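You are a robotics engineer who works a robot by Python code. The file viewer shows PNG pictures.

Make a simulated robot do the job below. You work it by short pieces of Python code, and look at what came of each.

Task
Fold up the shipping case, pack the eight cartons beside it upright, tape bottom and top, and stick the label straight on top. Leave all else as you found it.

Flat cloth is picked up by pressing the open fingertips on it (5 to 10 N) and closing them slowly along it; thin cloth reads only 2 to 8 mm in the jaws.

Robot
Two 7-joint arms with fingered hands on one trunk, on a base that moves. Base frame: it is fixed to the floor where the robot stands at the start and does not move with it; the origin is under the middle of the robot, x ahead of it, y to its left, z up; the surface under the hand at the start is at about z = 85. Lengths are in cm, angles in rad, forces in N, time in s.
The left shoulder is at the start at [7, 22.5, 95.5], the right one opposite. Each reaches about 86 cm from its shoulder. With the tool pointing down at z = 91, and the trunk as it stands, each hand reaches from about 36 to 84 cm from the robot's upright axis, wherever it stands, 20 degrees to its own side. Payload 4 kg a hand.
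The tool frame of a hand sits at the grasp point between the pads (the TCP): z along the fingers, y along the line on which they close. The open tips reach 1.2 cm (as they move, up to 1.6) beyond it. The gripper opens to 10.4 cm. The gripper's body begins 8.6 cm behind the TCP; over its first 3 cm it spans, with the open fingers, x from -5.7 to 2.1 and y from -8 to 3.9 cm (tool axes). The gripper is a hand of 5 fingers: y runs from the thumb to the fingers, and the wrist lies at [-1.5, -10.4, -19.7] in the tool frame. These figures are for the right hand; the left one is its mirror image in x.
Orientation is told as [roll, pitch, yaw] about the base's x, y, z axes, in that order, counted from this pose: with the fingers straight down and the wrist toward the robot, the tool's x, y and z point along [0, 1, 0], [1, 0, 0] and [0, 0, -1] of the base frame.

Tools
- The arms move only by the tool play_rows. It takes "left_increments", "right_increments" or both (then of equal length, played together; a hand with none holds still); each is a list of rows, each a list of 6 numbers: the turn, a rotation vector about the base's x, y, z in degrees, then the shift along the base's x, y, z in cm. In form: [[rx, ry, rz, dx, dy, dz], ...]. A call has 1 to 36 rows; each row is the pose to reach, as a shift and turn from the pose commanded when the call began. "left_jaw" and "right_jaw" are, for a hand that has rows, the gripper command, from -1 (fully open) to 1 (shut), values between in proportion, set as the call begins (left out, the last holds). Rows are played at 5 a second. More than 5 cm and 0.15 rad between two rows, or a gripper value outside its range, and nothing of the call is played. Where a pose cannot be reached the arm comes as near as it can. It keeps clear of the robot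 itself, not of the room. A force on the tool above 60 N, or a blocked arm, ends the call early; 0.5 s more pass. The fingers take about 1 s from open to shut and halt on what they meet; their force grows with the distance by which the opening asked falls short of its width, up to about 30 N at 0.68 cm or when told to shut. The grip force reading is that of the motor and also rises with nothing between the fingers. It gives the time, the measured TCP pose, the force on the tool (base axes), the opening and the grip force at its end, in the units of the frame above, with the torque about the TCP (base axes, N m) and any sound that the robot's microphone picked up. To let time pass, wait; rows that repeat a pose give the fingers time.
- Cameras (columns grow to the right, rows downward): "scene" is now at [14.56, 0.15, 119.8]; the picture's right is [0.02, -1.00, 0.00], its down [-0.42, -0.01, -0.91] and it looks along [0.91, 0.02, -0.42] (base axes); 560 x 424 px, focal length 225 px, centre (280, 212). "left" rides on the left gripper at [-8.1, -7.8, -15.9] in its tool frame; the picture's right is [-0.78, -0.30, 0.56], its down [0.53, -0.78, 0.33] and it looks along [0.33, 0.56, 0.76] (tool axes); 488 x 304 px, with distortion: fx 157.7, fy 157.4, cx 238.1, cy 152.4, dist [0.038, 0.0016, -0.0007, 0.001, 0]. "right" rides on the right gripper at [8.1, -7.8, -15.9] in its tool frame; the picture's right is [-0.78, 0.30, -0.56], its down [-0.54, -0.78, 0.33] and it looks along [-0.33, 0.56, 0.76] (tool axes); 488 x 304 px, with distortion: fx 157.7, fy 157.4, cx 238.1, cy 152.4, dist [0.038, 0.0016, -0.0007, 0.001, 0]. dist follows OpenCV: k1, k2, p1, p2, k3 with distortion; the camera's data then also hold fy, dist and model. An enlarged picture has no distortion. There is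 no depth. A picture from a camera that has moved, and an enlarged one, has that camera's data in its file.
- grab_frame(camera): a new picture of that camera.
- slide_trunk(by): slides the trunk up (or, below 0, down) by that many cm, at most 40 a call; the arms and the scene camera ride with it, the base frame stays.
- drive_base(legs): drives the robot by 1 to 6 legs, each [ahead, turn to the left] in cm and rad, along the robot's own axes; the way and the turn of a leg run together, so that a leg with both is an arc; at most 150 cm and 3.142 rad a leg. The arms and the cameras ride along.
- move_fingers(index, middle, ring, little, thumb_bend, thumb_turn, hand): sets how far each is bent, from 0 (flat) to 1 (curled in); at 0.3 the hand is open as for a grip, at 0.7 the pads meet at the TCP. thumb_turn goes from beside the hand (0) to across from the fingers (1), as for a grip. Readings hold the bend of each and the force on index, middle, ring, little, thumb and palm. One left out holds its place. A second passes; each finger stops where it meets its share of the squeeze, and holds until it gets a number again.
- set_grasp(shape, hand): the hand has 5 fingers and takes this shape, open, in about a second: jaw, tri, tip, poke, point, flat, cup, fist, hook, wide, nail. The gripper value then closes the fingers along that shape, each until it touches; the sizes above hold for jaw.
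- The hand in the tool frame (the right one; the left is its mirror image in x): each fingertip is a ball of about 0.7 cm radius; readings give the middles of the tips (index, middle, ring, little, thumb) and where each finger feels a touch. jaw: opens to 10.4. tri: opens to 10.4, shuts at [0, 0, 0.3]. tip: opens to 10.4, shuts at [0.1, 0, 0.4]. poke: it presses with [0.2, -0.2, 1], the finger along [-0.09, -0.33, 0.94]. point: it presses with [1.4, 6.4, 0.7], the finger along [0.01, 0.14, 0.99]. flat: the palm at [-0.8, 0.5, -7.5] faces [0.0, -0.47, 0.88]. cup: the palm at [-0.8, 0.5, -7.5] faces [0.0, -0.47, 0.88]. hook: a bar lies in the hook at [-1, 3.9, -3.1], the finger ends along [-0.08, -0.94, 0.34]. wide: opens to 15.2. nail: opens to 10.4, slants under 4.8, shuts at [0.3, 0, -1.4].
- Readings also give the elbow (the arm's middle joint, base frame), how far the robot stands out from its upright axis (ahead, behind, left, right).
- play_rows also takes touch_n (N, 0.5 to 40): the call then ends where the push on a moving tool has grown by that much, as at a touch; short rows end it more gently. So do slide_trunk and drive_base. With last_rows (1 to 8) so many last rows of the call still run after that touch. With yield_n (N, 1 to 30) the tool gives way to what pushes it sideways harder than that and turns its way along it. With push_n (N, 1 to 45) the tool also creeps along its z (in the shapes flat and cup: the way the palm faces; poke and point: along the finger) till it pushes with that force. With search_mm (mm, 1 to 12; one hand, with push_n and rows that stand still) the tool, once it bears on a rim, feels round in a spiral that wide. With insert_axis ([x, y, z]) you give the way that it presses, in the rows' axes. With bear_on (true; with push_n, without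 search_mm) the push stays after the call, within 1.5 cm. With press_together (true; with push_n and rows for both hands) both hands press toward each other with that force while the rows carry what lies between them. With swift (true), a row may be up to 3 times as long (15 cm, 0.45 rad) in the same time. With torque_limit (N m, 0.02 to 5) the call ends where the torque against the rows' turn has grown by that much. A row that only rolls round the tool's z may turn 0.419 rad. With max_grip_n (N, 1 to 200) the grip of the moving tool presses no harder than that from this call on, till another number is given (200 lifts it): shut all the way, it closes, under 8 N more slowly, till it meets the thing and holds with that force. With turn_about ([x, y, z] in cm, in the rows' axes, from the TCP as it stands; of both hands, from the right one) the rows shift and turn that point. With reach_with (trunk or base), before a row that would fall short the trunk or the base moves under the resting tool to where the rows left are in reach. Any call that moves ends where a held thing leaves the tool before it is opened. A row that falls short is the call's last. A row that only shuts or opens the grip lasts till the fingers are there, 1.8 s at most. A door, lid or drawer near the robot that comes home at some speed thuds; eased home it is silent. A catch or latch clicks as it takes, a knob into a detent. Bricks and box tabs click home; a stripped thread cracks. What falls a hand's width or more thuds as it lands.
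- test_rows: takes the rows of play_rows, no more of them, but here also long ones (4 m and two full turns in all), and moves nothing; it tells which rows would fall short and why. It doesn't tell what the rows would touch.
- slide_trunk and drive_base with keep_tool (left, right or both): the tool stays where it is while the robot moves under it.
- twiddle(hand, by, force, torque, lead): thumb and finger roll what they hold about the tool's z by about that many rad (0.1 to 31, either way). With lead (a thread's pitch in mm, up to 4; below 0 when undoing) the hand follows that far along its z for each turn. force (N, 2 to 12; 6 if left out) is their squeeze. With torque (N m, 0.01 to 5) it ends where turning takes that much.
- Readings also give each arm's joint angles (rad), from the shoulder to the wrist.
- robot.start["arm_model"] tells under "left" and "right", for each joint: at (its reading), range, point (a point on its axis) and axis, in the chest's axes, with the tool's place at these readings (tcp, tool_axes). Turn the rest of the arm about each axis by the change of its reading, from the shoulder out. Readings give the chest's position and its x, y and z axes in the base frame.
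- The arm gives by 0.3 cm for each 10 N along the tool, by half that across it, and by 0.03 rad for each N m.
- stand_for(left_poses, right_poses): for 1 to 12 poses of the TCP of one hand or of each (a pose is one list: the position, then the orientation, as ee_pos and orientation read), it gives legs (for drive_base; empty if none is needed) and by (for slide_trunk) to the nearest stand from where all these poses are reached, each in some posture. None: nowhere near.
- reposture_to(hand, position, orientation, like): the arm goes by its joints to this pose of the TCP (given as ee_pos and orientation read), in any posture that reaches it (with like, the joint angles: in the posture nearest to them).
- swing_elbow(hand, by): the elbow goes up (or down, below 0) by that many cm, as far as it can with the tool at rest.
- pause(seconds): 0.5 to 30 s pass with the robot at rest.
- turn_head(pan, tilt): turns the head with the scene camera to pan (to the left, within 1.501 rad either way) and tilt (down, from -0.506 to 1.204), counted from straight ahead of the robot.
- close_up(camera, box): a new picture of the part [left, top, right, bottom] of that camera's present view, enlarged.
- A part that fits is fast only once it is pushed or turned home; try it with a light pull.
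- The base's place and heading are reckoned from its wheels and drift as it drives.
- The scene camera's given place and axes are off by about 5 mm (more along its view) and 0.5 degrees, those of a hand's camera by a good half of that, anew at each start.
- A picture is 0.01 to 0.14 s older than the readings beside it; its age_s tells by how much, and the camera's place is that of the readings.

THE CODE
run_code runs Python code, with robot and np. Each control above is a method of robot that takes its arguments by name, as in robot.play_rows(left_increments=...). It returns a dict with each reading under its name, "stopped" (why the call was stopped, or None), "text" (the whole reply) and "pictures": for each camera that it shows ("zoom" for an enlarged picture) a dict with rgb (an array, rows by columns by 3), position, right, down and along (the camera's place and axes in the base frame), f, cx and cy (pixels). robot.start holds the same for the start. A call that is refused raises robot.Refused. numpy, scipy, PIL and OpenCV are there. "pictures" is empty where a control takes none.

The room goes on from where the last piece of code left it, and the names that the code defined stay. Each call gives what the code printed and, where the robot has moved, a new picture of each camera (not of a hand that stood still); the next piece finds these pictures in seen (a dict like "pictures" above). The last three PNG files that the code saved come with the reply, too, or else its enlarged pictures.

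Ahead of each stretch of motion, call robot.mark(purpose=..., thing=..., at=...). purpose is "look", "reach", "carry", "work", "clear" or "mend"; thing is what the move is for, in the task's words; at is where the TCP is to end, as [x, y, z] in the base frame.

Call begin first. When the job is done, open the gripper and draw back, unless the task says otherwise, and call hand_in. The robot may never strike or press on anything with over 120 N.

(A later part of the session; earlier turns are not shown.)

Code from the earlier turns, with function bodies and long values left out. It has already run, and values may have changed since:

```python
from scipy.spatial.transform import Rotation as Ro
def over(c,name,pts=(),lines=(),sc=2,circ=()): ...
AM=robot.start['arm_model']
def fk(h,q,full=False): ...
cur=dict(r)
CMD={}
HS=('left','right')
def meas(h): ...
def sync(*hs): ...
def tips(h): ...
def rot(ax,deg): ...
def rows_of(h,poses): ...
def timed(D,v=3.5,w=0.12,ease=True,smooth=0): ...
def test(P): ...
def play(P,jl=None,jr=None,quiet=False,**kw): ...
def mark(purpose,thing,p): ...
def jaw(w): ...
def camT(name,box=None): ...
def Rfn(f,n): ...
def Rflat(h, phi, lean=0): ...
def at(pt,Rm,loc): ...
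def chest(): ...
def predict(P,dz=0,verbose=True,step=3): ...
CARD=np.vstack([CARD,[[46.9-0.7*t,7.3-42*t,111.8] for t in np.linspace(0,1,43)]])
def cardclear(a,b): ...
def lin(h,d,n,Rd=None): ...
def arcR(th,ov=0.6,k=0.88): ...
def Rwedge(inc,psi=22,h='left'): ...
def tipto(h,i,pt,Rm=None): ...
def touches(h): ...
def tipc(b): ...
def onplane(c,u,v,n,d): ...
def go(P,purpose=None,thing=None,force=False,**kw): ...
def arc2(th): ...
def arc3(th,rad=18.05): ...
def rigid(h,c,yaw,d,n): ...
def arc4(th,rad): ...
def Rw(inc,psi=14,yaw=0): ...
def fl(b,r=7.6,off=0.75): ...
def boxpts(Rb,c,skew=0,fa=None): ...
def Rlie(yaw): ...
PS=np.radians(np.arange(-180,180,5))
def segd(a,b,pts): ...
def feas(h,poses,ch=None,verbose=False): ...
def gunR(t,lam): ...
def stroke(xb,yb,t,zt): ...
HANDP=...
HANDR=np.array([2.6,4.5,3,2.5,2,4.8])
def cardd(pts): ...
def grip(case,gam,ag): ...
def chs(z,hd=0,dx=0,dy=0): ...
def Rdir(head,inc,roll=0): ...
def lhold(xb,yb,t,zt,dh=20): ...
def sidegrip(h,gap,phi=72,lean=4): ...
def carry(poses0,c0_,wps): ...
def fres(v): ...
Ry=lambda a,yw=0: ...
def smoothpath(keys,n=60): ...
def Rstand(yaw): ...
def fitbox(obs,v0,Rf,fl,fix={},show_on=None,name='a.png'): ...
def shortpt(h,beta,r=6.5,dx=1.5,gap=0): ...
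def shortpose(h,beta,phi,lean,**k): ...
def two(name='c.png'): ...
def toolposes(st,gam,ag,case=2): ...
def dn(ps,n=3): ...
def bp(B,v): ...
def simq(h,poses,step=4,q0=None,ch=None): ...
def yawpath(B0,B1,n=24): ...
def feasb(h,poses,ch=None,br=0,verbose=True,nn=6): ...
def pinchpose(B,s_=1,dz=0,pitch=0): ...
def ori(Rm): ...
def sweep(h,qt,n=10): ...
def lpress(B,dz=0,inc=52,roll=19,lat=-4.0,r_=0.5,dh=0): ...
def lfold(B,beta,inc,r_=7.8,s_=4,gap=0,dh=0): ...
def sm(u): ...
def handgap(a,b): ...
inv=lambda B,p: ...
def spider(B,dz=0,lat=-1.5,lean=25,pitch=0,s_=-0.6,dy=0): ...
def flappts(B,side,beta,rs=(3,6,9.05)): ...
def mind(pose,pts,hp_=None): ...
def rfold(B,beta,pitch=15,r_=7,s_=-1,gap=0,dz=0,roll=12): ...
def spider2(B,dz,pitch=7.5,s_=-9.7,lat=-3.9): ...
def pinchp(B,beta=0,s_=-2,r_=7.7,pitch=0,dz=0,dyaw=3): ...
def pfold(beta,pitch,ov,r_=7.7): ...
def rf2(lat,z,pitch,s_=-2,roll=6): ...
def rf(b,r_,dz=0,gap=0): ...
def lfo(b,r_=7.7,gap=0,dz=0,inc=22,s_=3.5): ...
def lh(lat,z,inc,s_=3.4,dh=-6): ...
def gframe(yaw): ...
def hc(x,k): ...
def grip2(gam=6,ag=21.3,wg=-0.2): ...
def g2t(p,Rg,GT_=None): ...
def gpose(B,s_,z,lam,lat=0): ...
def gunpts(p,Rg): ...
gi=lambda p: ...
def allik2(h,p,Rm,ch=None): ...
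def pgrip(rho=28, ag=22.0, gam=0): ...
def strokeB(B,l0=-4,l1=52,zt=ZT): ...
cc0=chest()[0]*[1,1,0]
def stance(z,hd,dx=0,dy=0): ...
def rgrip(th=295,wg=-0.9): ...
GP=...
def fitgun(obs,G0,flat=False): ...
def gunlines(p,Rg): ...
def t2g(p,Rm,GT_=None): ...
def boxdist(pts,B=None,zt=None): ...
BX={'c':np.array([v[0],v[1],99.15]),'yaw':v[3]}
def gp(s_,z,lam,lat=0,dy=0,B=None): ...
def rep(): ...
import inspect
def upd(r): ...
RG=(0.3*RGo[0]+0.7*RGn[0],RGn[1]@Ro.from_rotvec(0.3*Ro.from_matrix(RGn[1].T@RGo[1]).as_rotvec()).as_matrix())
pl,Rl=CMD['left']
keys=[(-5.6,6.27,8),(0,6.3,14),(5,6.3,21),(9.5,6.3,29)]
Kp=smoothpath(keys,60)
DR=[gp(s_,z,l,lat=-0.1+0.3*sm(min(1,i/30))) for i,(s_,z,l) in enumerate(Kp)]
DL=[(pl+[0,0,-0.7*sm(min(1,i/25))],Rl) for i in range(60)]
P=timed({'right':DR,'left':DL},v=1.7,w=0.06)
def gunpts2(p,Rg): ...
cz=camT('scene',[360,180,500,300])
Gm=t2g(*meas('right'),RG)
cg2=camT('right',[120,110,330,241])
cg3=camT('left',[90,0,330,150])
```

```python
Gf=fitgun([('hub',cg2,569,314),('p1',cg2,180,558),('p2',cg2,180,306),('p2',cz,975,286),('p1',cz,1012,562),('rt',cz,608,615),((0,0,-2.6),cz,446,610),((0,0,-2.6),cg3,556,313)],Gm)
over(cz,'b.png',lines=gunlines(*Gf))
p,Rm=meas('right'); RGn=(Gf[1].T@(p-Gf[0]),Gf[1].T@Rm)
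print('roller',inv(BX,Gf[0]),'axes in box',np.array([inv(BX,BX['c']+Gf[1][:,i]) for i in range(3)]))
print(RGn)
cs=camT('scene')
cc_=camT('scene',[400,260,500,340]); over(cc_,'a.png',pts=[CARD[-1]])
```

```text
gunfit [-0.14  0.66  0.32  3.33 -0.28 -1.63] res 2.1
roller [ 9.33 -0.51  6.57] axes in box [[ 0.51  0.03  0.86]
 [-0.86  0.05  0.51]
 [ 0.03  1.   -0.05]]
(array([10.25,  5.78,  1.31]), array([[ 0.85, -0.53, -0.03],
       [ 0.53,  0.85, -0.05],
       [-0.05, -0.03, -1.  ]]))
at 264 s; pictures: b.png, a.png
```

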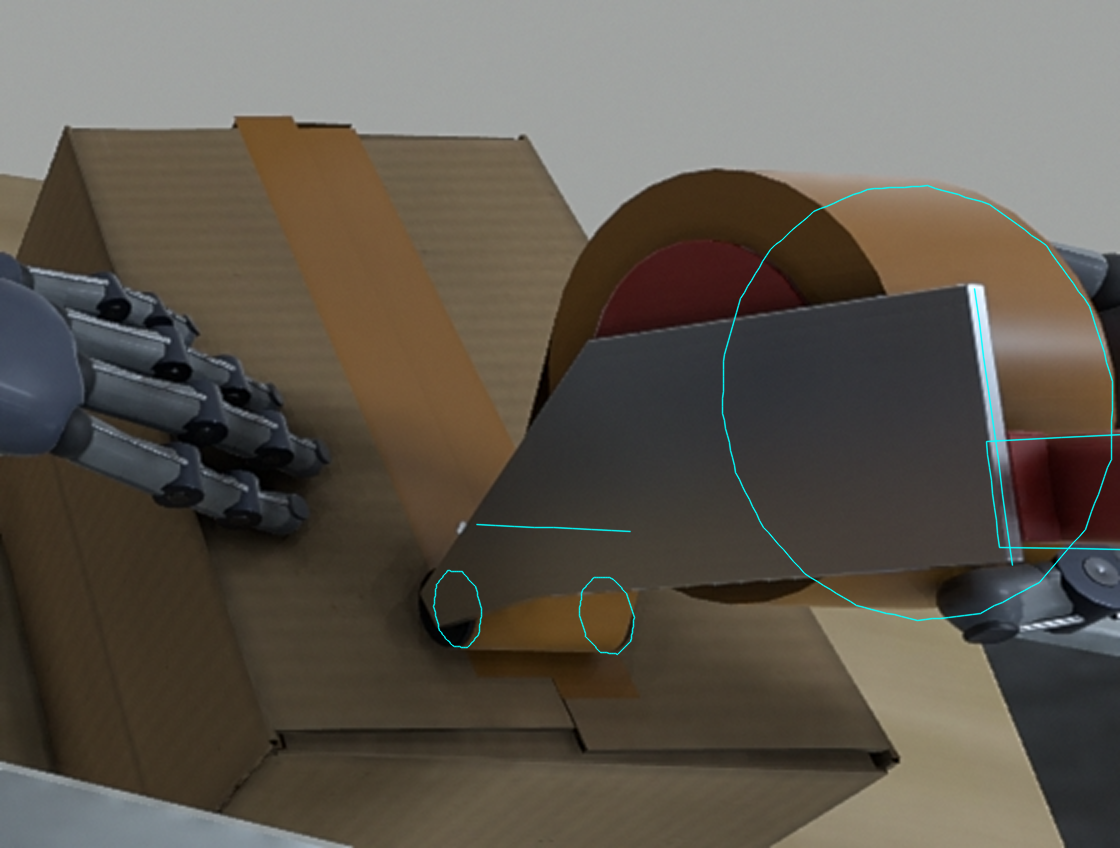

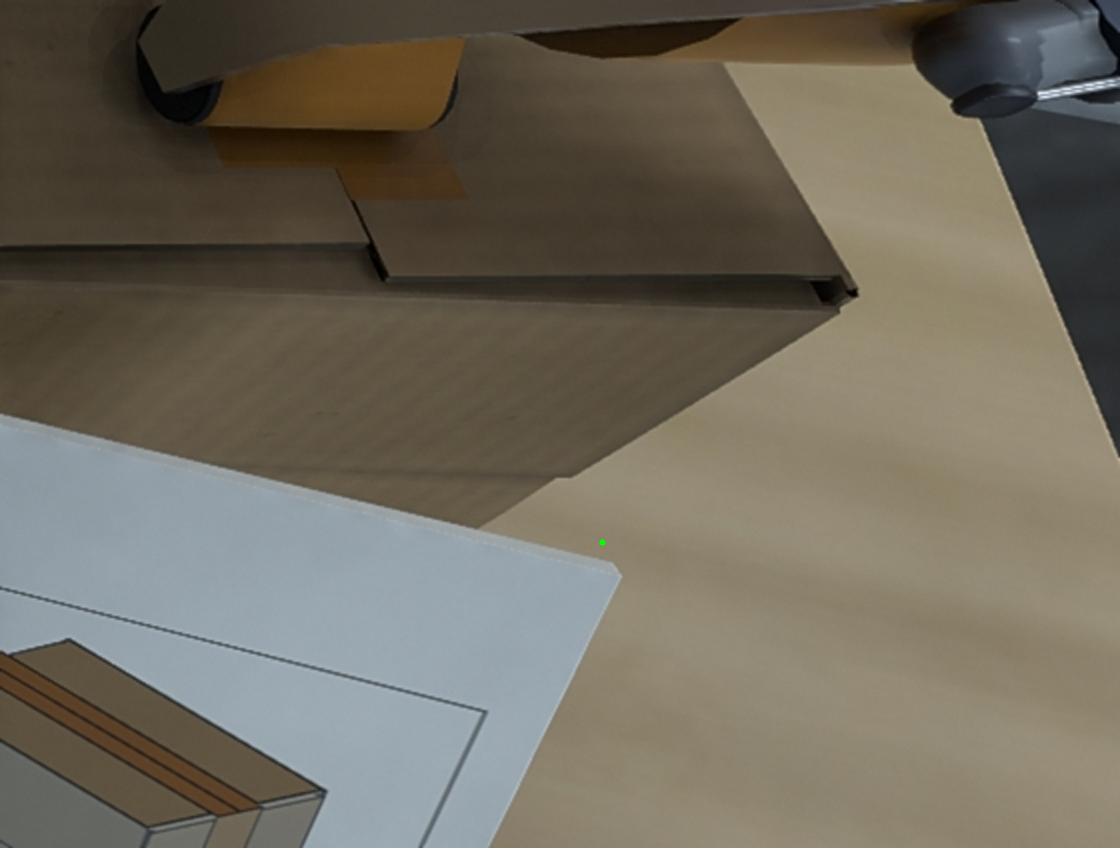

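```python
RG=RGn
gc=t2g(*CMD['right'],RG); print('cmd',inv(BX,gc[0]))
def gp2(s_,z,lam,lat=0,dy=0,roll=0,B=None):
    B=B or BX; t=B['yaw']+90+dy; tv=np.array([np.cos(np.radians(t)),np.sin(np.radians(t)),0])
    Rr=Ro.from_rotvec(tv*np.radians(-roll)).as_matrix()
    return g2t(bp(B,[s_,lat,z]),Rr@gunR(t,lam),RG)
x=t2g(*gp2(9.3,6.5,30.5,-0.45,-1.7,3),RG); print(np.array([inv(BX,BX['c']+x[1][:,i]) for i in range(3)]))
x=t2g(*gp2(9.3,6.5,30.5,-0.45,-1.7,-3),RG); print(np.array([inv(BX,BX['c']+x[1][:,i]) for i in range(3)]))
for z in (3,1,0,-1):
  print(z,[cardd(gunpts2(*t2g(*gp2(14.5,z,l,0.1,dy,0),RG))).min().round(1) for l in (50,45) for dy in (0,-2.4)])
```

```text
cmd [ 9.47 -0.47  6.62]
[[ 0.51  0.03  0.86]
 [-0.86  0.05  0.51]
 [ 0.03  1.   -0.05]]
[[ 0.51 -0.06  0.86]
 [-0.86 -0.    0.51]
 [ 0.03  1.    0.05]]
3 [np.float64(2.6), np.float64(2.4), np.float64(1.8), np.float64(1.6)]
1 [np.float64(1.8), np.float64(1.6), np.float64(2.3), np.float64(2.1)]
0 [np.float64(1.7), np.float64(1.4), np.float64(2.2), np.float64(2.0)]
-1 [np.float64(1.8), np.float64(1.4), np.float64(1.9), np.float64(1.7)]
at 264 s; pictures: none, as the robot has not moved
```

```python
keys=[(9.47,6.62,30.5,-0.47,-1.7,3),(11.2,6.6,35,-0.2,-1.5,2.5),(12.7,6.58,39.5,0,-1.6,2),(13.65,6.3,43.5,0.1,-1.8,2),(14.15,5.5,47,0.1,-2,2),(14.25,4.5,49,0.1,-2,2),(14.25,3.4,50,0.1,-2,2)]
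Kp=smoothpath(keys,60)
DR=[gp2(*k) for k in Kp]; DR[0]=CMD['right']
P=timed({'right':DR},v=1.6,w=0.045); print(len(P['right']))
print('card',[cardd(gunpts2(*t2g(*x,RG))).min().round(1) for x in P['right']])
o=predict({'right':P['right']},step=4)
r=go(P,'work','tape on the bottom seam'); rep()
cz=camT('scene',[360,180,510,310]); cl=camT('left',[90,0,380,180]); cr=camT('right')
over(cz,'b.png',lines=gunlines(*t2g(*meas('right'),RG))); over(cl,'a.png',lines=gunlines(*t2g(*meas('right'),RG)))
```

```text
10
card [np.float64(6.7), np.float64(5.6), np.float64(4.5), np.float64(3.6), np.float64(2.8), np.float64(2.2), np.float64(1.5), np.float64(1.1), np.float64(1.7), np.float64(2.1)]
r 3 e0.0 el [ 18.1  -57.88 109.05] wr [ 48.54 -59.91 114.94] card 19.6 [-0.6   0.66  0.77  2.    2.43 -1.18  0.13]
r 7 e0.0 el [ 15.11 -54.34 106.83] wr [ 45.15 -60.69 111.62] card 19.8 [-0.61  0.51  0.81  2.    2.45 -1.31 -0.06]
r 9 e0.0 el [ 14.81 -53.16 106.01] wr [ 44.77 -60.74 109.22] card 19.4 [-0.6   0.46  0.78  1.95  2.45 -1.36 -0.15]
r p [ 49.45 -39.41 113.23] err [-0.14 -0.08 -0.28] 0.5deg F [-2.47 -0.94 -4.1 ] w 10.11 ff [18.8, 13.0, 3.4, 0.1, 36.9, 0.1] el [ 14.63 -53.22 106.09] q [-0.599, 0.461, 0.782, 1.957, 2.436, -1.363, -0.147]
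roller [14.49  0.18  3.08] F(s,lat,z) [2.62 0.3  0.  ] tq [ 0.05 -0.02  0.28] L [-0.38 -1.14  8.6 ] None
at 266 s; pictures: scene, right, b.png, a.png
```

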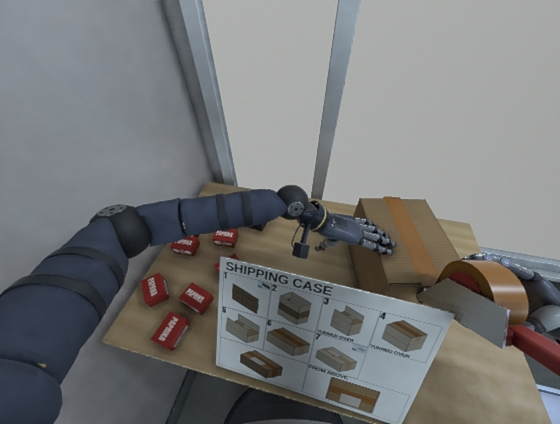

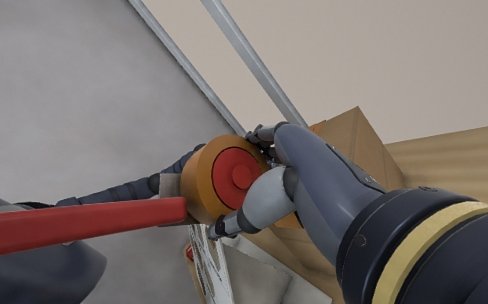

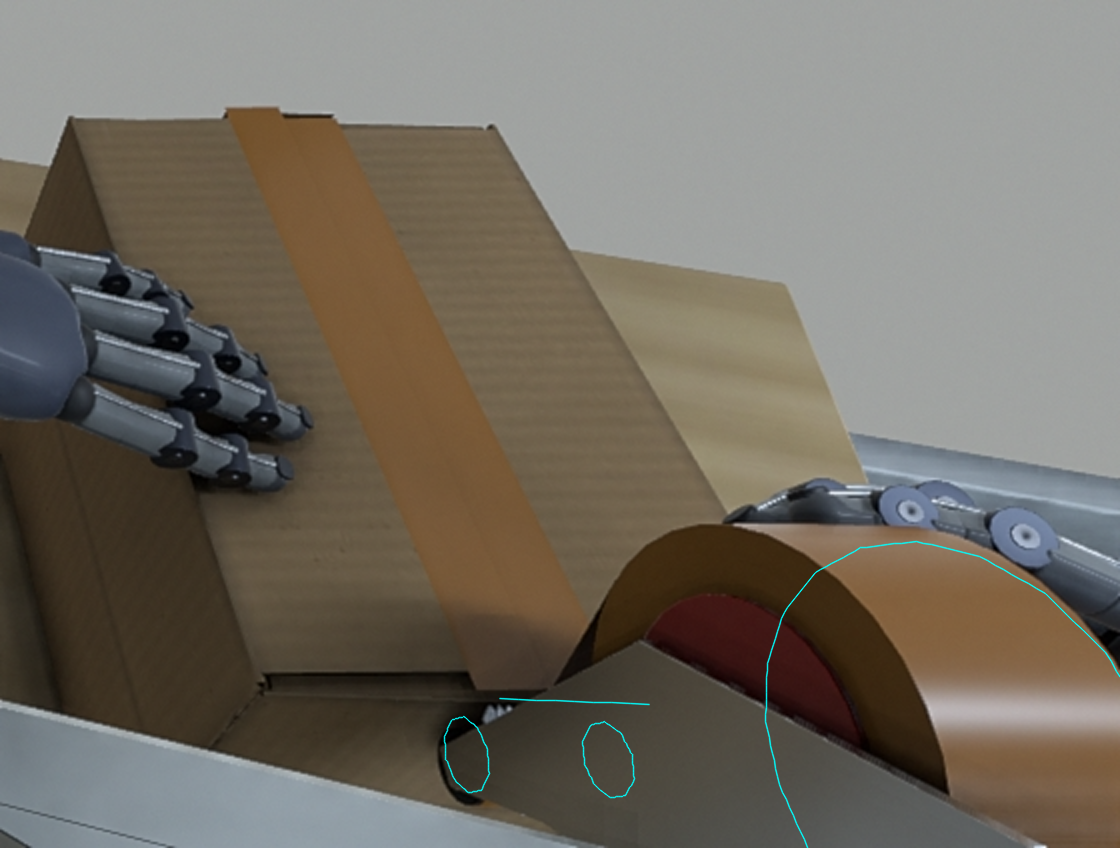

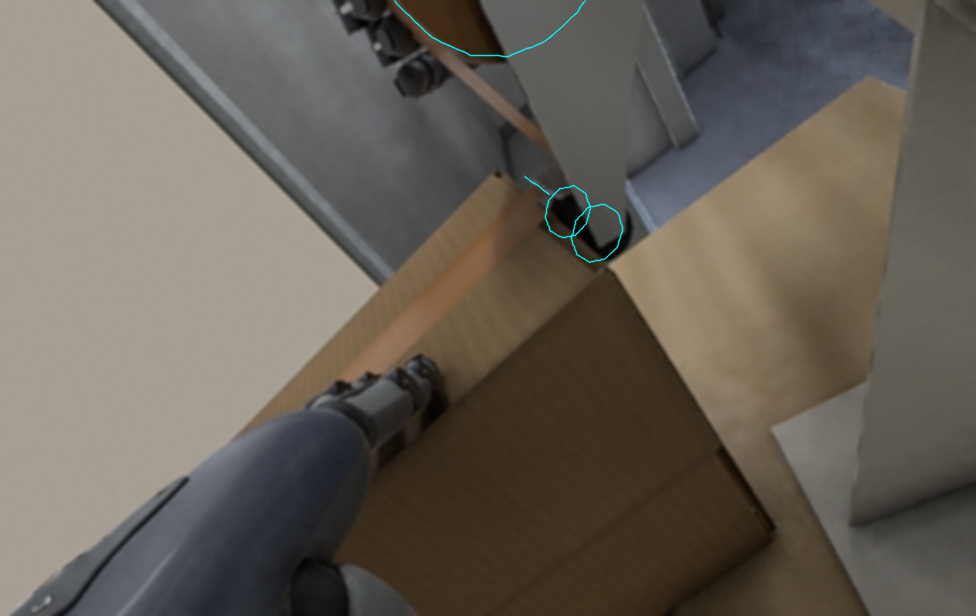

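```python
print(cur['text'])
cz=camT('scene',[400,265,460,310]); over(cz,'b.png')
cl=camT('left',[200,45,280,95]); over(cl,'a.png')
cr=camT('right',[230,170,340,240]); over(cr,'c.png')
```

```text
time: 266.0
left_ee_pos: [62.26, -9.82, 100.28]
left_orientation: [0.01, -0.243, -1.276]
left_contact_force: [-0.1, 1.2, 8.6]
left_torque: [-0.72, -0.2, -0.02]
left_width: 15.65
left_grip_force: 3.7
left_shape: fingers
left_bend: [0.0, 0.0, 0.0, 0.01, 0.19, 1.0]
left_finger forces: [4.1, 3.0, 0.5, 0.0, 0.0, 0.0]
left_fingertips: [[-1.21, 9.59, -2.43], [0.99, 10.8, -2.2], [3.32, 9.69, -2.56], [5.51, 7.45, -3.66], [1.92, -7.26, -0.85]]
left_touch: [[-1.19, 9.46, -1.89], [1.15, 10.69, -1.73], [3.22, 9.57, -1.86], -, -]
left_joint angles: [1.201, 0.246, -1.529, 1.571, 1.606, -0.7, -0.527]
left_elbow: [39.68, 28.74, 119.04]
right_ee_pos: [54.84, -31.48, 113.23]
right_orientation: [1.545, -0.311, 0.387]
right_contact_force: [-2.3, -1.3, -4.1]
right_torque: [-0.14, 0.25, 0.03]
right_width: 10.11
right_grip_force: 29.9
right_shape: wide
right_bend: [0.32, 0.31, 0.35, 0.35, 0.39, 0.96]
right_finger forces: [18.8, 13.0, 3.4, 0.1, 36.9, 0.1]
right_fingertips: [[0.5, 5.93, 0.03], [-1.28, 5.83, 0.48], [-2.76, 5.23, 0.09], [-4.24, 5.38, -1.8], [0.23, -5.75, 0.22]]
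right_touch: [[0.59, 5.48, -1.01], [-1.14, 5.35, 0.35], [-2.47, 4.9, 0.08], -, [0.23, -5.06, -1.06]]
right_joint angles: [-0.599, 0.461, 0.782, 1.957, 2.436, -1.363, -0.147]
right_elbow: [22.51, -50.4, 106.09]
right joints allow a turn about the tool's z of: [3.316, -1.571]
trunk travel left (down, up): [-80.2, 13.8]
robot x, y, heading: [15.83, -11.76, 0.39]
stands out: [51.7, 27.0, 34.6, 58.1]
chest position: [15.67, -11.67, 130.64]
chest axes: [[0.9271, 0.3748, 0.0009], [-0.3748, 0.9271, -0.0001], [-0.0009, -0.0002, 1.0]]
head pan, tilt: [0.002, 0.848]
stops so far: 1
at 266 s; pictures: b.png, a.png, c.png
```

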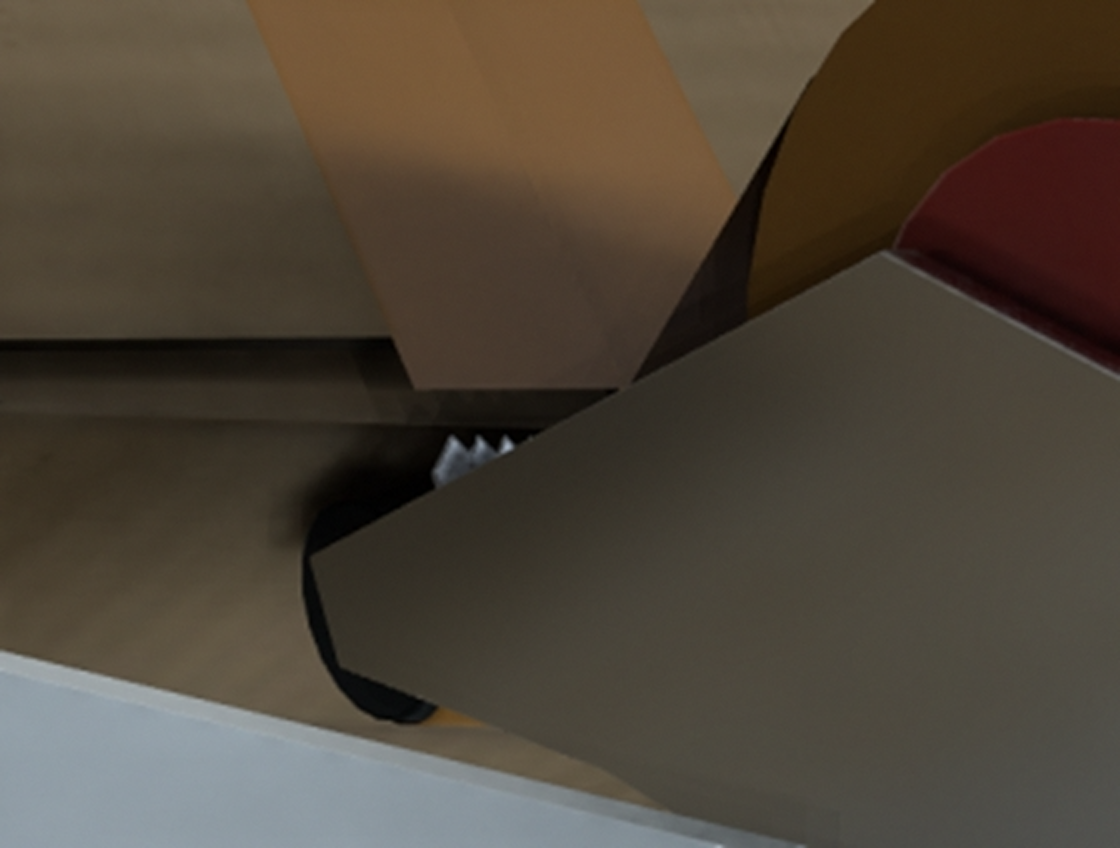

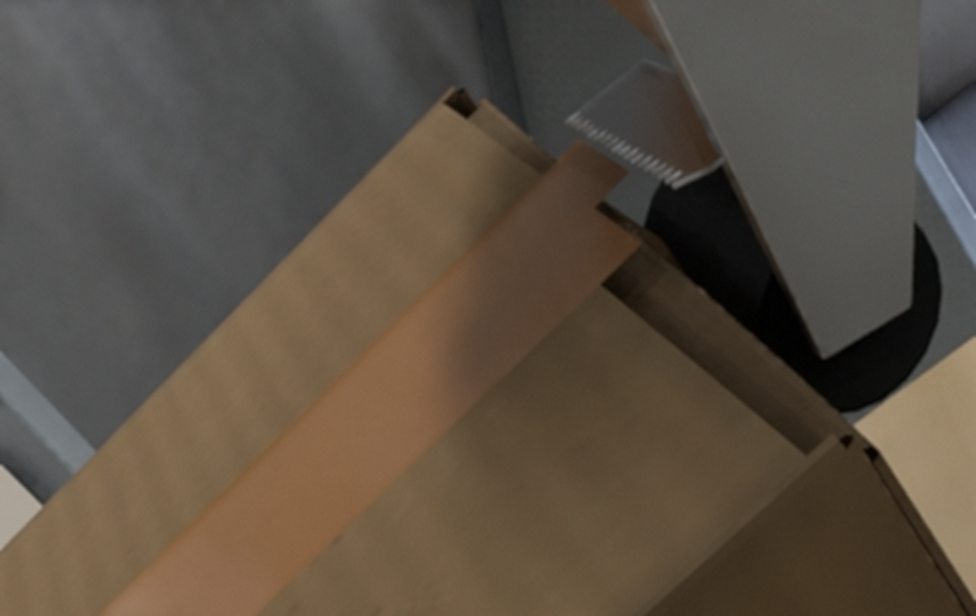

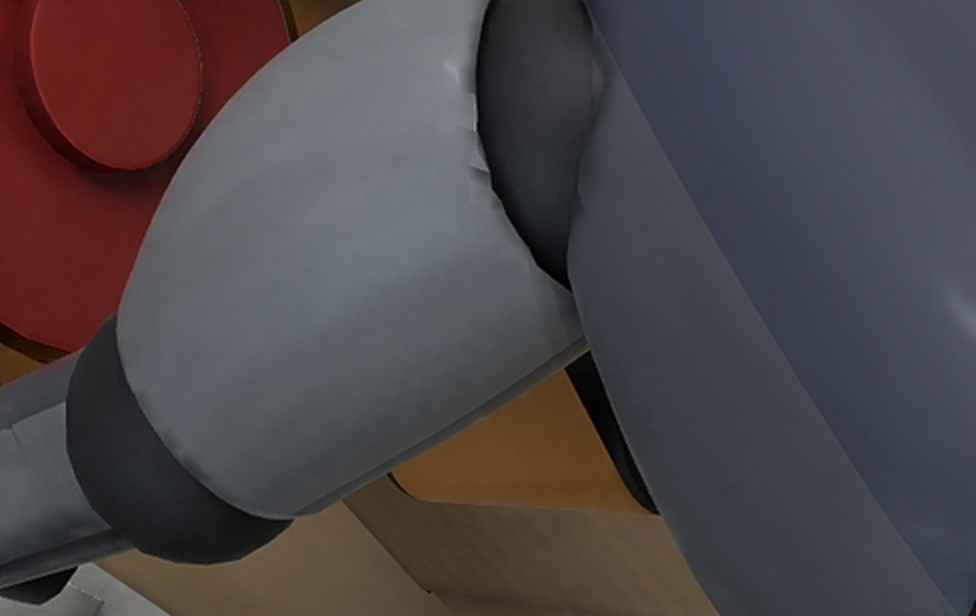

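```python
keys=[(14.25,3.4,50,0.1,-2,2),(14.0,3.7,52,0.2,-2,2),(13.8,4.0,54,0.3,-2,2)]
Kp=smoothpath(keys,30)
DR=[gp2(*k) for k in Kp]
P=timed({'right':DR},v=0.6,w=0.025); print(len(P['right']))
print('card',[cardd(gunpts2(*t2g(*x,RG))).min().round(1) for x in P['right']])
r=go(P,'work','tape on the near end wall'); rep()
cz=camT('scene',[390,255,470,315]); over(cz,'b.png')
cl=camT('left',[190,35,290,97]); over(cl,'a.png')
```

```text
4
card [np.float64(2.1), np.float64(2.1), np.float64(2.2), np.float64(2.2)]
r p [ 49.14 -39.5  113.51] err [-0.19  0.06 -0.29] 0.8deg F [-4.32 -1.77 -5.3 ] w 10.11 ff [18.0, 14.0, 2.4, 0.0, 38.3, 0.0] el [ 15.11 -52.81 105.52] q [-0.581, 0.443, 0.785, 1.944, 2.461, -1.388, -0.201]
  >> heard: rip
roller [14.11  0.19  3.65] F(s,lat,z) [ 4.62  0.65 -1.2 ] tq [ 0.03 -0.05  0.46] L [-2.35  1.64  7.9 ] None
  >> heard: rip
at 267 s; pictures: scene, right, b.png, a.png
```

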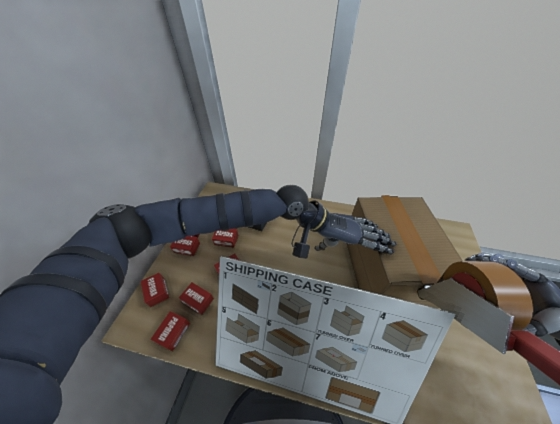

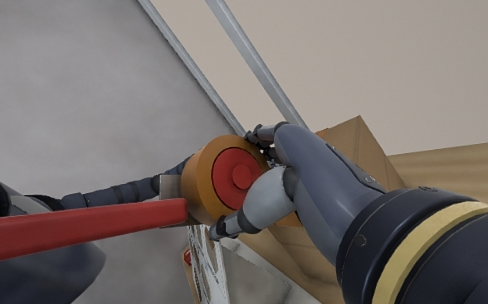

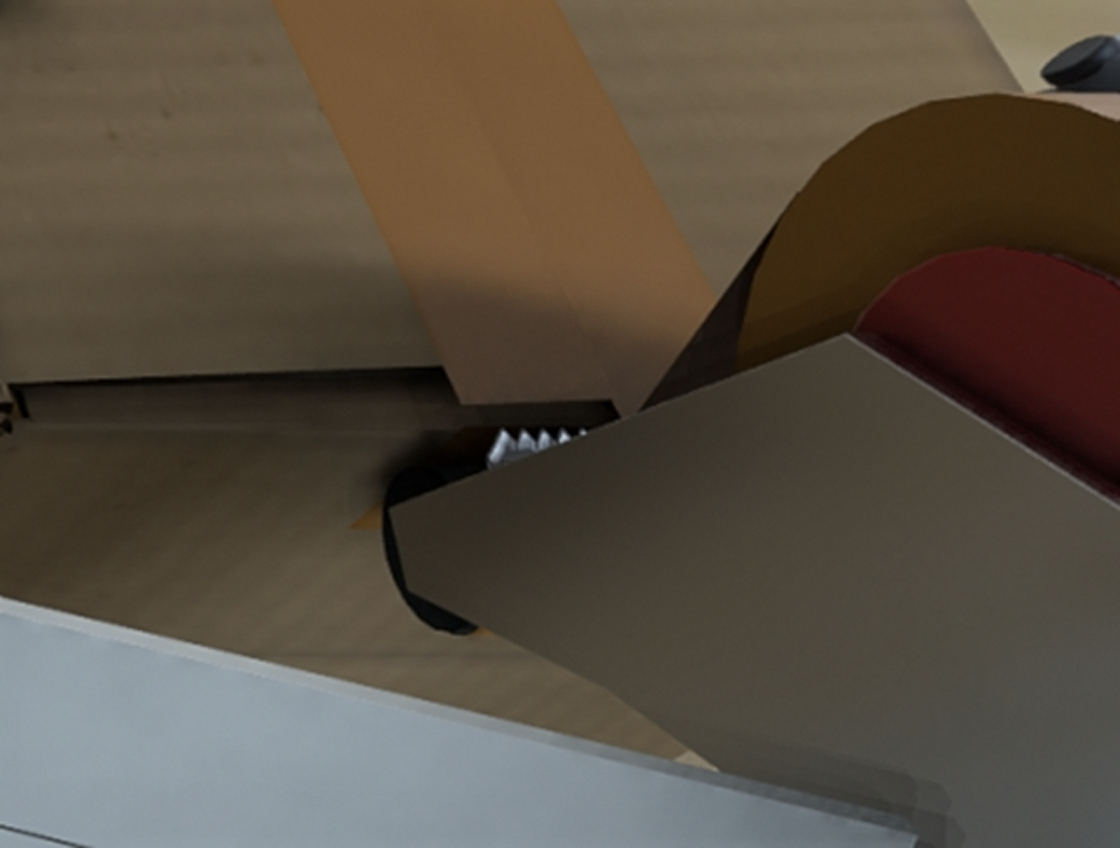

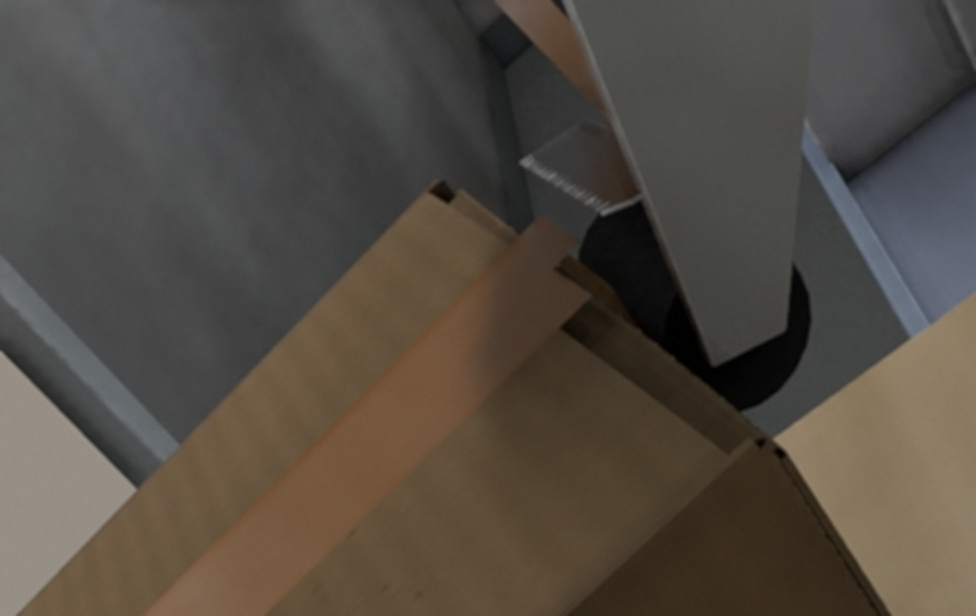

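```python
keys=[(13.8,4.0,54,0.3,-2,2),(13.8,2.5,54,0.3,-1.5,2),(13.78,0.9,54,0.3,-1,2)]
Kp=smoothpath(keys,30)
DR=[gp2(*k) for k in Kp]; pl,Rl=CMD['left']
DL=[(pl+[0,0,-0.25*sm(min(1,i/8))],Rl) for i in range(30)]
P=timed({'right':DR,'left':DL},v=0.7,w=0.025); print(len(P['right']))
print('card',[cardd(gunpts2(*t2g(*x,RG))).min().round(1) for x in P['right']])
r=go(P,'work','tape on the near end wall'); rep()
cz=camT('scene',[390,255,470,315]); over(cz,'b.png')
cl=camT('left',[190,35,290,97]); over(cl,'a.png')
```

```text
6
card [np.float64(2.4), np.float64(2.6), np.float64(2.3), np.float64(2.2), np.float64(2.2), np.float64(2.2)]
r p [ 49.12 -39.48 110.52] err [-0.28  0.15 -0.18] 0.7deg F [-5.31 -1.01 -3.6 ] w 10.11 ff [17.9, 14.1, 2.5, 0.0, 38.7, 0.1] el [ 15.44 -52.1  104.92] q [-0.559, 0.428, 0.74, 1.866, 2.433, -1.442, -0.265]
l p [ 60.2  -19.03 100.02] err [ 0.11 -0.11  0.39] 1.5deg F [1.5  0.58 9.4 ] w 15.83 ff [2.8, 5.0, 0.8, 0.0, 0.0, 0.1] el [ 43.77  22.59 118.93] q [1.197, 0.248, -1.529, 1.571, 1.6, -0.693, -0.52]
  >> heard: rip
roller [14.14  0.14  0.66] F(s,lat,z) [ 5.4  -0.33  0.5 ] tq [ 0.04 -0.07  0.46] L [-1.6  -0.19  9.4 ] None
  >> heard: rip
at 269 s; pictures: scene, right, b.png, a.png
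```

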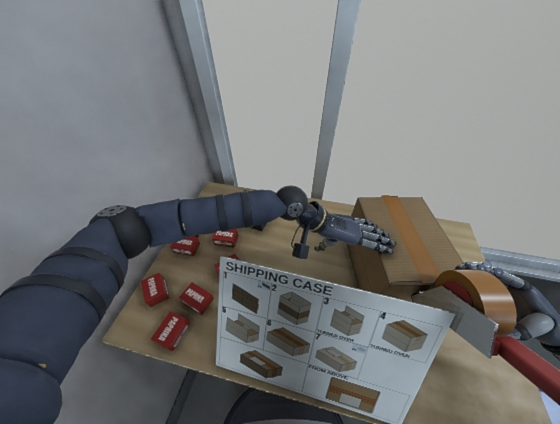

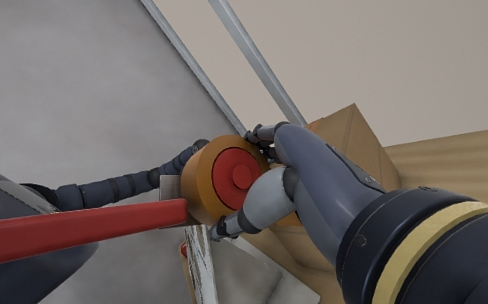

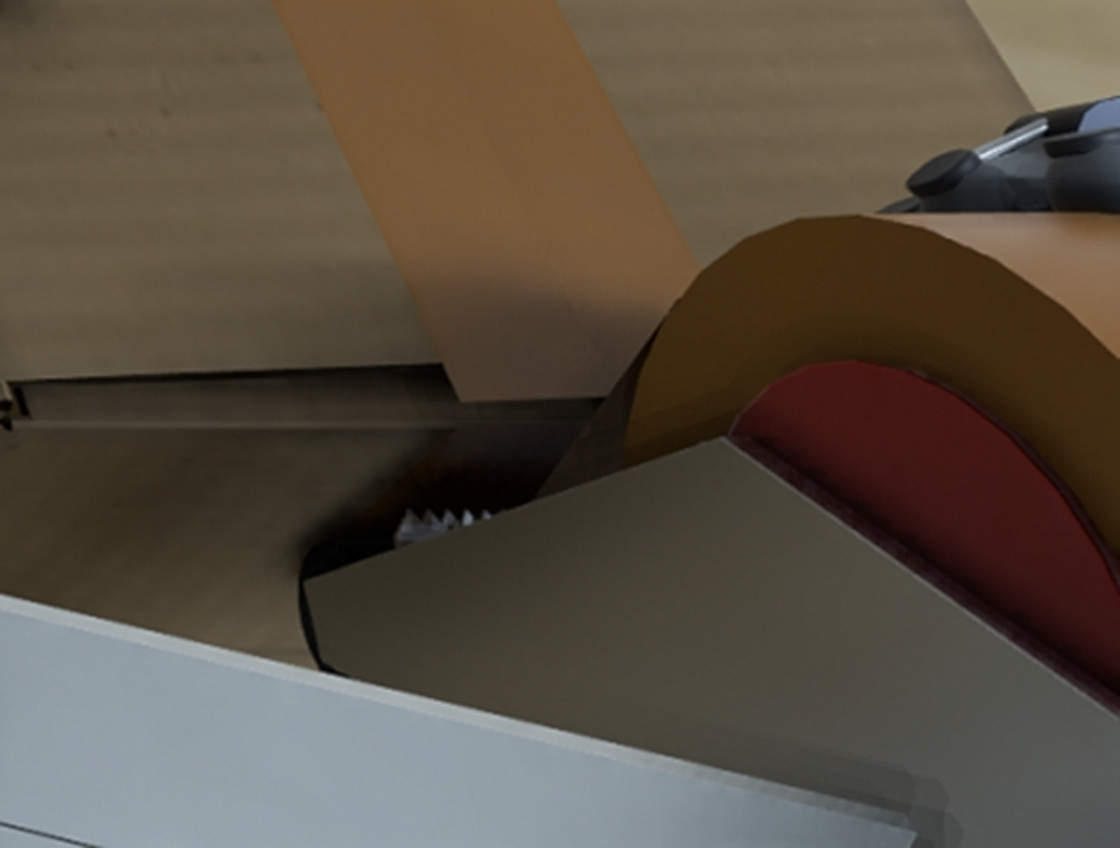

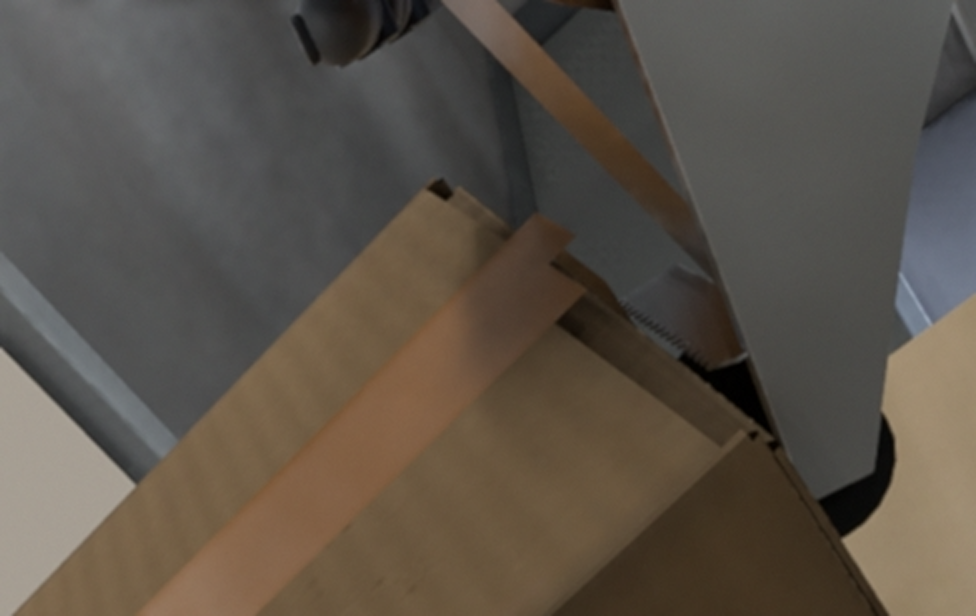

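```python
def bladeoff(l): return max(0,-(1.2*np.sin(np.radians(l))-2.57*np.cos(np.radians(l)))-1.2)
DR=[gp2(13.78+bladeoff(l),0.9,l,0.3,-1,2) for l in np.linspace(54,35,40)]
P=timed({'right':DR},v=1.5,w=0.05); print(len(P['right']))
print('card',[cardd(gunpts2(*t2g(*x,RG))).min().round(1) for x in P['right']])
r=go(P,'work','cut the tape'); rep()
cz=camT('scene',[390,255,470,315]); over(cz,'b.png')
cl=camT('left',[190,35,290,97]); over(cl,'a.png')
```

```text
8
card [np.float64(2.3), np.float64(2.5), np.float64(2.8), np.float64(2.5), np.float64(2.0), np.float64(1.7), np.float64(1.6), np.float64(1.6)]
r p [ 52.57 -38.83 111.45] err [-0.28  0.03 -0.26] 0.7deg F [-4.99 -0.86 -3.1 ] w 10.11 ff [18.3, 14.4, 2.4, 0.0, 37.9, 0.0] el [ 16.92 -57.   108.31] q [-0.611, 0.609, 0.695, 1.915, 2.374, -1.262, 0.047]
  >> heard: snap
roller [14.38  0.22  0.63] F(s,lat,z) [ 5.04 -0.4   1.  ] tq [-0.04 -0.07  0.39] L [-2.15  0.04  8.3 ] None
  >> heard: snap
at 271 s; pictures: scene, right, b.png, a.png
```

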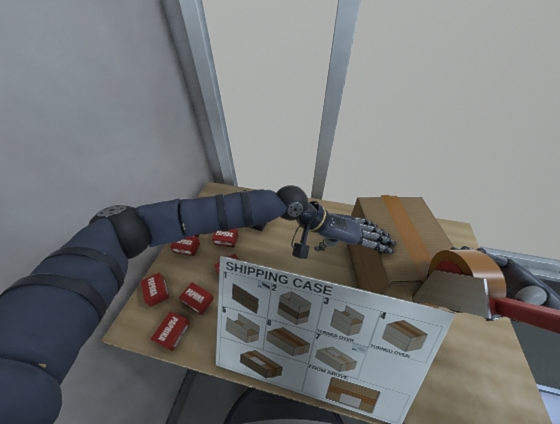

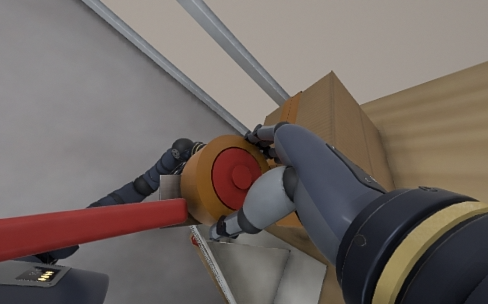

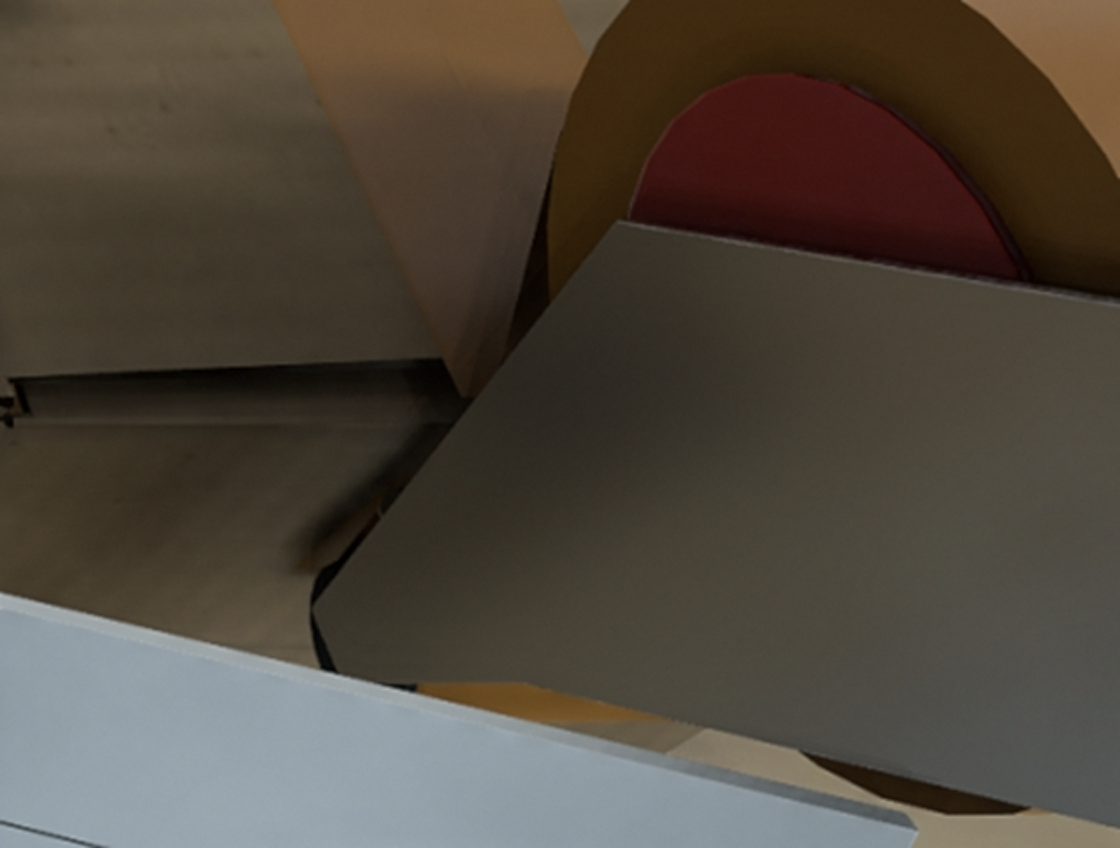

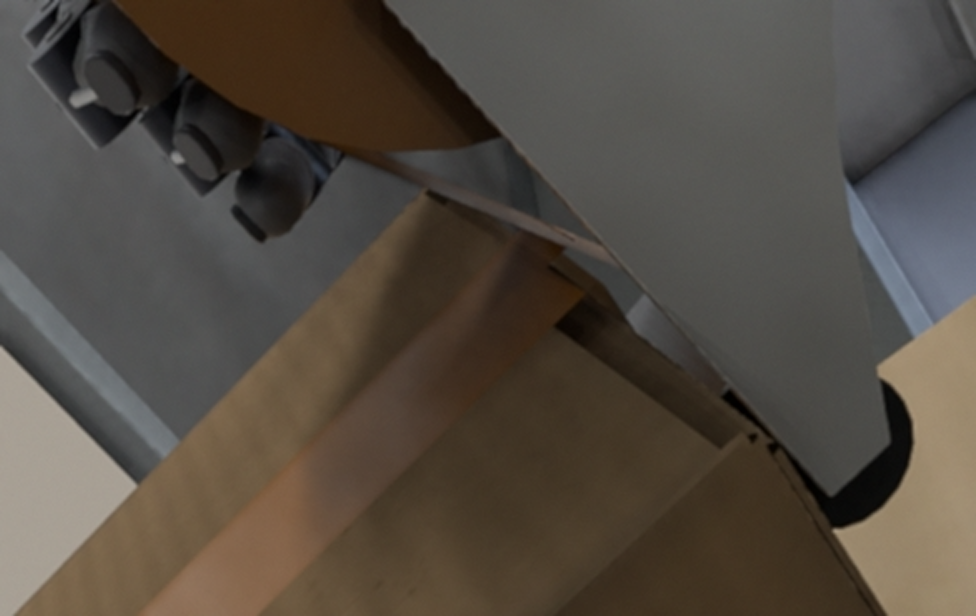

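```python
print(np.array(AM['left']['range']).T); print(np.array(AM['right']['range']).T)
c,Rc=chest()
for h in HS:
    tcp,Rt,Pj,Aj=fk(h,cur[h+'_joint angles'],True); J=Pj@Rc.T+c; print(h,J[[1,3,5]],np.linalg.norm(J[3]-J[1]),np.linalg.norm(J[5]-J[3]), 'axis7 in tool',Rt.T@Aj[6])
print(HANDP['left'],HANDR)
print(cc0,PS[:3],len(PS))
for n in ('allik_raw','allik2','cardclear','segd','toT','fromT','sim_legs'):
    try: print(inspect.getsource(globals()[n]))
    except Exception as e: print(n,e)
```

```text
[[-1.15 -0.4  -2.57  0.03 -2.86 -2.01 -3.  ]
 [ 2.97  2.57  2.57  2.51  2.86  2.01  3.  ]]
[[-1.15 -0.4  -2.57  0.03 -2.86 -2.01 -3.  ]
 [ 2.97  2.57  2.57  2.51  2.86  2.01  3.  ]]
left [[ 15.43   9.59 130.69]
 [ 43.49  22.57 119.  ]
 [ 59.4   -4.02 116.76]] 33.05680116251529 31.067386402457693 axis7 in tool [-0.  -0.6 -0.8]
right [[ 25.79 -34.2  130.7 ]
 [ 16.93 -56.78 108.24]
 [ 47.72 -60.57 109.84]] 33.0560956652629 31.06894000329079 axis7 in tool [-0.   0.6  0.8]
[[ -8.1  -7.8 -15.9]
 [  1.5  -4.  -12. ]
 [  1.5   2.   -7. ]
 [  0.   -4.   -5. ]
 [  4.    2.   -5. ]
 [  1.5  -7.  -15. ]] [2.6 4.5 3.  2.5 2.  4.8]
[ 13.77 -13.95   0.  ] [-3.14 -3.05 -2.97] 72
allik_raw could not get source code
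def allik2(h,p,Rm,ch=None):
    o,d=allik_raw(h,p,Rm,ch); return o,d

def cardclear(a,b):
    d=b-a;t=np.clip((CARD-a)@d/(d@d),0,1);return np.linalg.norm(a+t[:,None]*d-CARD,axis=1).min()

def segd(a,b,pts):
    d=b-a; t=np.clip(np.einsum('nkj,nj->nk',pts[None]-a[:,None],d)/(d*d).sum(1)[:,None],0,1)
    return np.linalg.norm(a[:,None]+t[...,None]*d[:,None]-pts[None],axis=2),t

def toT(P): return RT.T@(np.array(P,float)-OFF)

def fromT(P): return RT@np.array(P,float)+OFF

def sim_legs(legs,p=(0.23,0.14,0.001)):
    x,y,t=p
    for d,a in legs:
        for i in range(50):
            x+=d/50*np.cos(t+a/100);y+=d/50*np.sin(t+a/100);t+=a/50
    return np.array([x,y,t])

at 271 s; pictures: none, as the robot has not moved
```

```python
def bax(yaw):
    Rz=rot('z',yaw); return Rz@[0,1.,0],Rz@[1.,0,0],np.array([0,0,1.])   # es, el, ez
print(bax(104),bp(BX,[1,0,0])-BX['c'],bp(BX,[0,1,0])-BX['c'])
```

```text
(array([-0.97, -0.24,  0.  ]), array([-0.24,  0.97,  0.  ]), array([0., 0., 1.])) [-0.97 -0.25  0.  ] [ 0.25 -0.97  0.  ]
at 271 s; pictures: none, as the robot has not moved
```

```python
def bax(yaw):
    Rz=rot('z',yaw); return Rz@[0,1.,0],-Rz@[1.,0,0],np.array([0,0,1.])
def rv(ax,deg): return Ro.from_rotvec(np.array(ax,float)*np.radians(deg)).as_matrix()
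def claw(A,yaw,psi,gap=0,xo=-1.0):
    es,el,ez=bax(yaw); p=np.radians(psi); y=-(np.cos(p)*es+np.sin(p)*ez); Rm=np.array([np.cross(y,el),y,el]).T
    return (np.array(A)-el*(9.35+1.1+gap)+xo*Rm[:,0],Rm)
def lowest(al,hs=14.5,he=5.1):
    a=np.radians(al); return 13.4*abs(np.sin(a))+(hs*np.cos(a) if al<90 else -he*np.cos(a))
def flippath(A0,y0,A1,y1,n=37):
    out=[]
    zk=smoothpath([(A0[2],),(104.8,),(106.5,),(105.3,),(102.5,),(101.2,),(99.3,),(95.3,),(A1[2],)],n)[:,0]
    ak=smoothpath([(0,),(12,),(36,),(64,),(92,),(120,),(147,),(170,),(180,)],n)[:,0]
    for i in range(n):
        u=sm(np.clip((i/(n-1)-0.06)/0.86,0,1)); A=np.array(A0)+(np.array(A1)-A0)*u; A[2]=zk[i]
        out.append((A,y0+(y1-y0)*u,ak[i]))
    return out
A0=bp(BX,[0,0,0.3]); 
for A1,y1 in (((71,-14,90.2),95),((71,-14,90.2),85),((70,-16,90.2),104)):
  fp=flippath(A0,106,np.array(A1),y1)
  for ps0 in (200,215,225):
    poses=[claw(A,y,ps0-al) for A,y,al in fp]
    print(A1,y1,ps0,[[feasb('left',poses,stance(z,13.4),br,verbose=False) for br in (0,1)] for z in (122,130.6)])
print([round(A[2]-85-lowest(al),1) for A,y,al in fp])
```

```text
(71, -14, 90.2) 95 200 [[(0.4, 59.9), (0.9, 59.9)], [(-99, 64.1), (-99, 64.1)]]
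(71, -14, 90.2) 95 215 [[(0.1, 60.1), (0.7, 60.1)], [(-99, 64.6), (-99, 64.6)]]
(71, -14, 90.2) 95 225 [[(-0.8, 60.0), (0.7, 60.0)], [(-99, 64.6), (-99, 64.6)]]
(71, -14, 90.2) 85 200 [[(0.4, 59.9), (0.9, 59.9)], [(-99, 64.1), (-99, 64.1)]]
(71, -14, 90.2) 85 215 [[(0.1, 60.1), (0.7, 60.1)], [(-99, 64.6), (-99, 64.6)]]
(71, -14, 90.2) 85 225 [[(-0.8, 60.0), (0.7, 60.0)], [(-99, 64.6), (-99, 64.6)]]
(70, -16, 90.2) 104 200 [[(0.4, 59.9), (0.9, 59.9)], [(-99, 64.1), (-99, 64.1)]]
(70, -16, 90.2) 104 215 [[(0.1, 60.1), (0.7, 60.1)], [(-99, 64.6), (-99, 64.6)]]
(70, -16, 90.2) 104 225 [[(-0.8, 60.0), (0.7, 60.0)], [(-99, 64.6), (-99, 64.6)]]
[np.float64(-0.0), np.float64(1.1), np.float64(2.0), np.float64(2.5), np.float64(2.8), np.float64(2.8), np.float64(2.6), np.float64(2.4), np.float64(2.1), np.float64(1.9), np.float64(1.7), np.float64(1.5), np.float64(1.5), np.float64(1.7), np.float64(2.1), np.float64(2.5), np.float64(2.9), np.float64(3.6), np.float64(3.9), np.float64(3.2), np.float64(2.6), np.float64(2.3), np.float64(2.1), np.float64(2.0), np.float64(2.1), np.float64(2.2), np.float64(2.5), np.float64(2.7), np.float64(2.9), np.float64(3.1), np.float64(3.2), np.float64(3.1), np.float64(2.8), np.float64(2.3), np.float64(1.8), np.float64(1.1), np.float64(0.1)]
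at 271 s; pictures: none, as the robot has not moved
```

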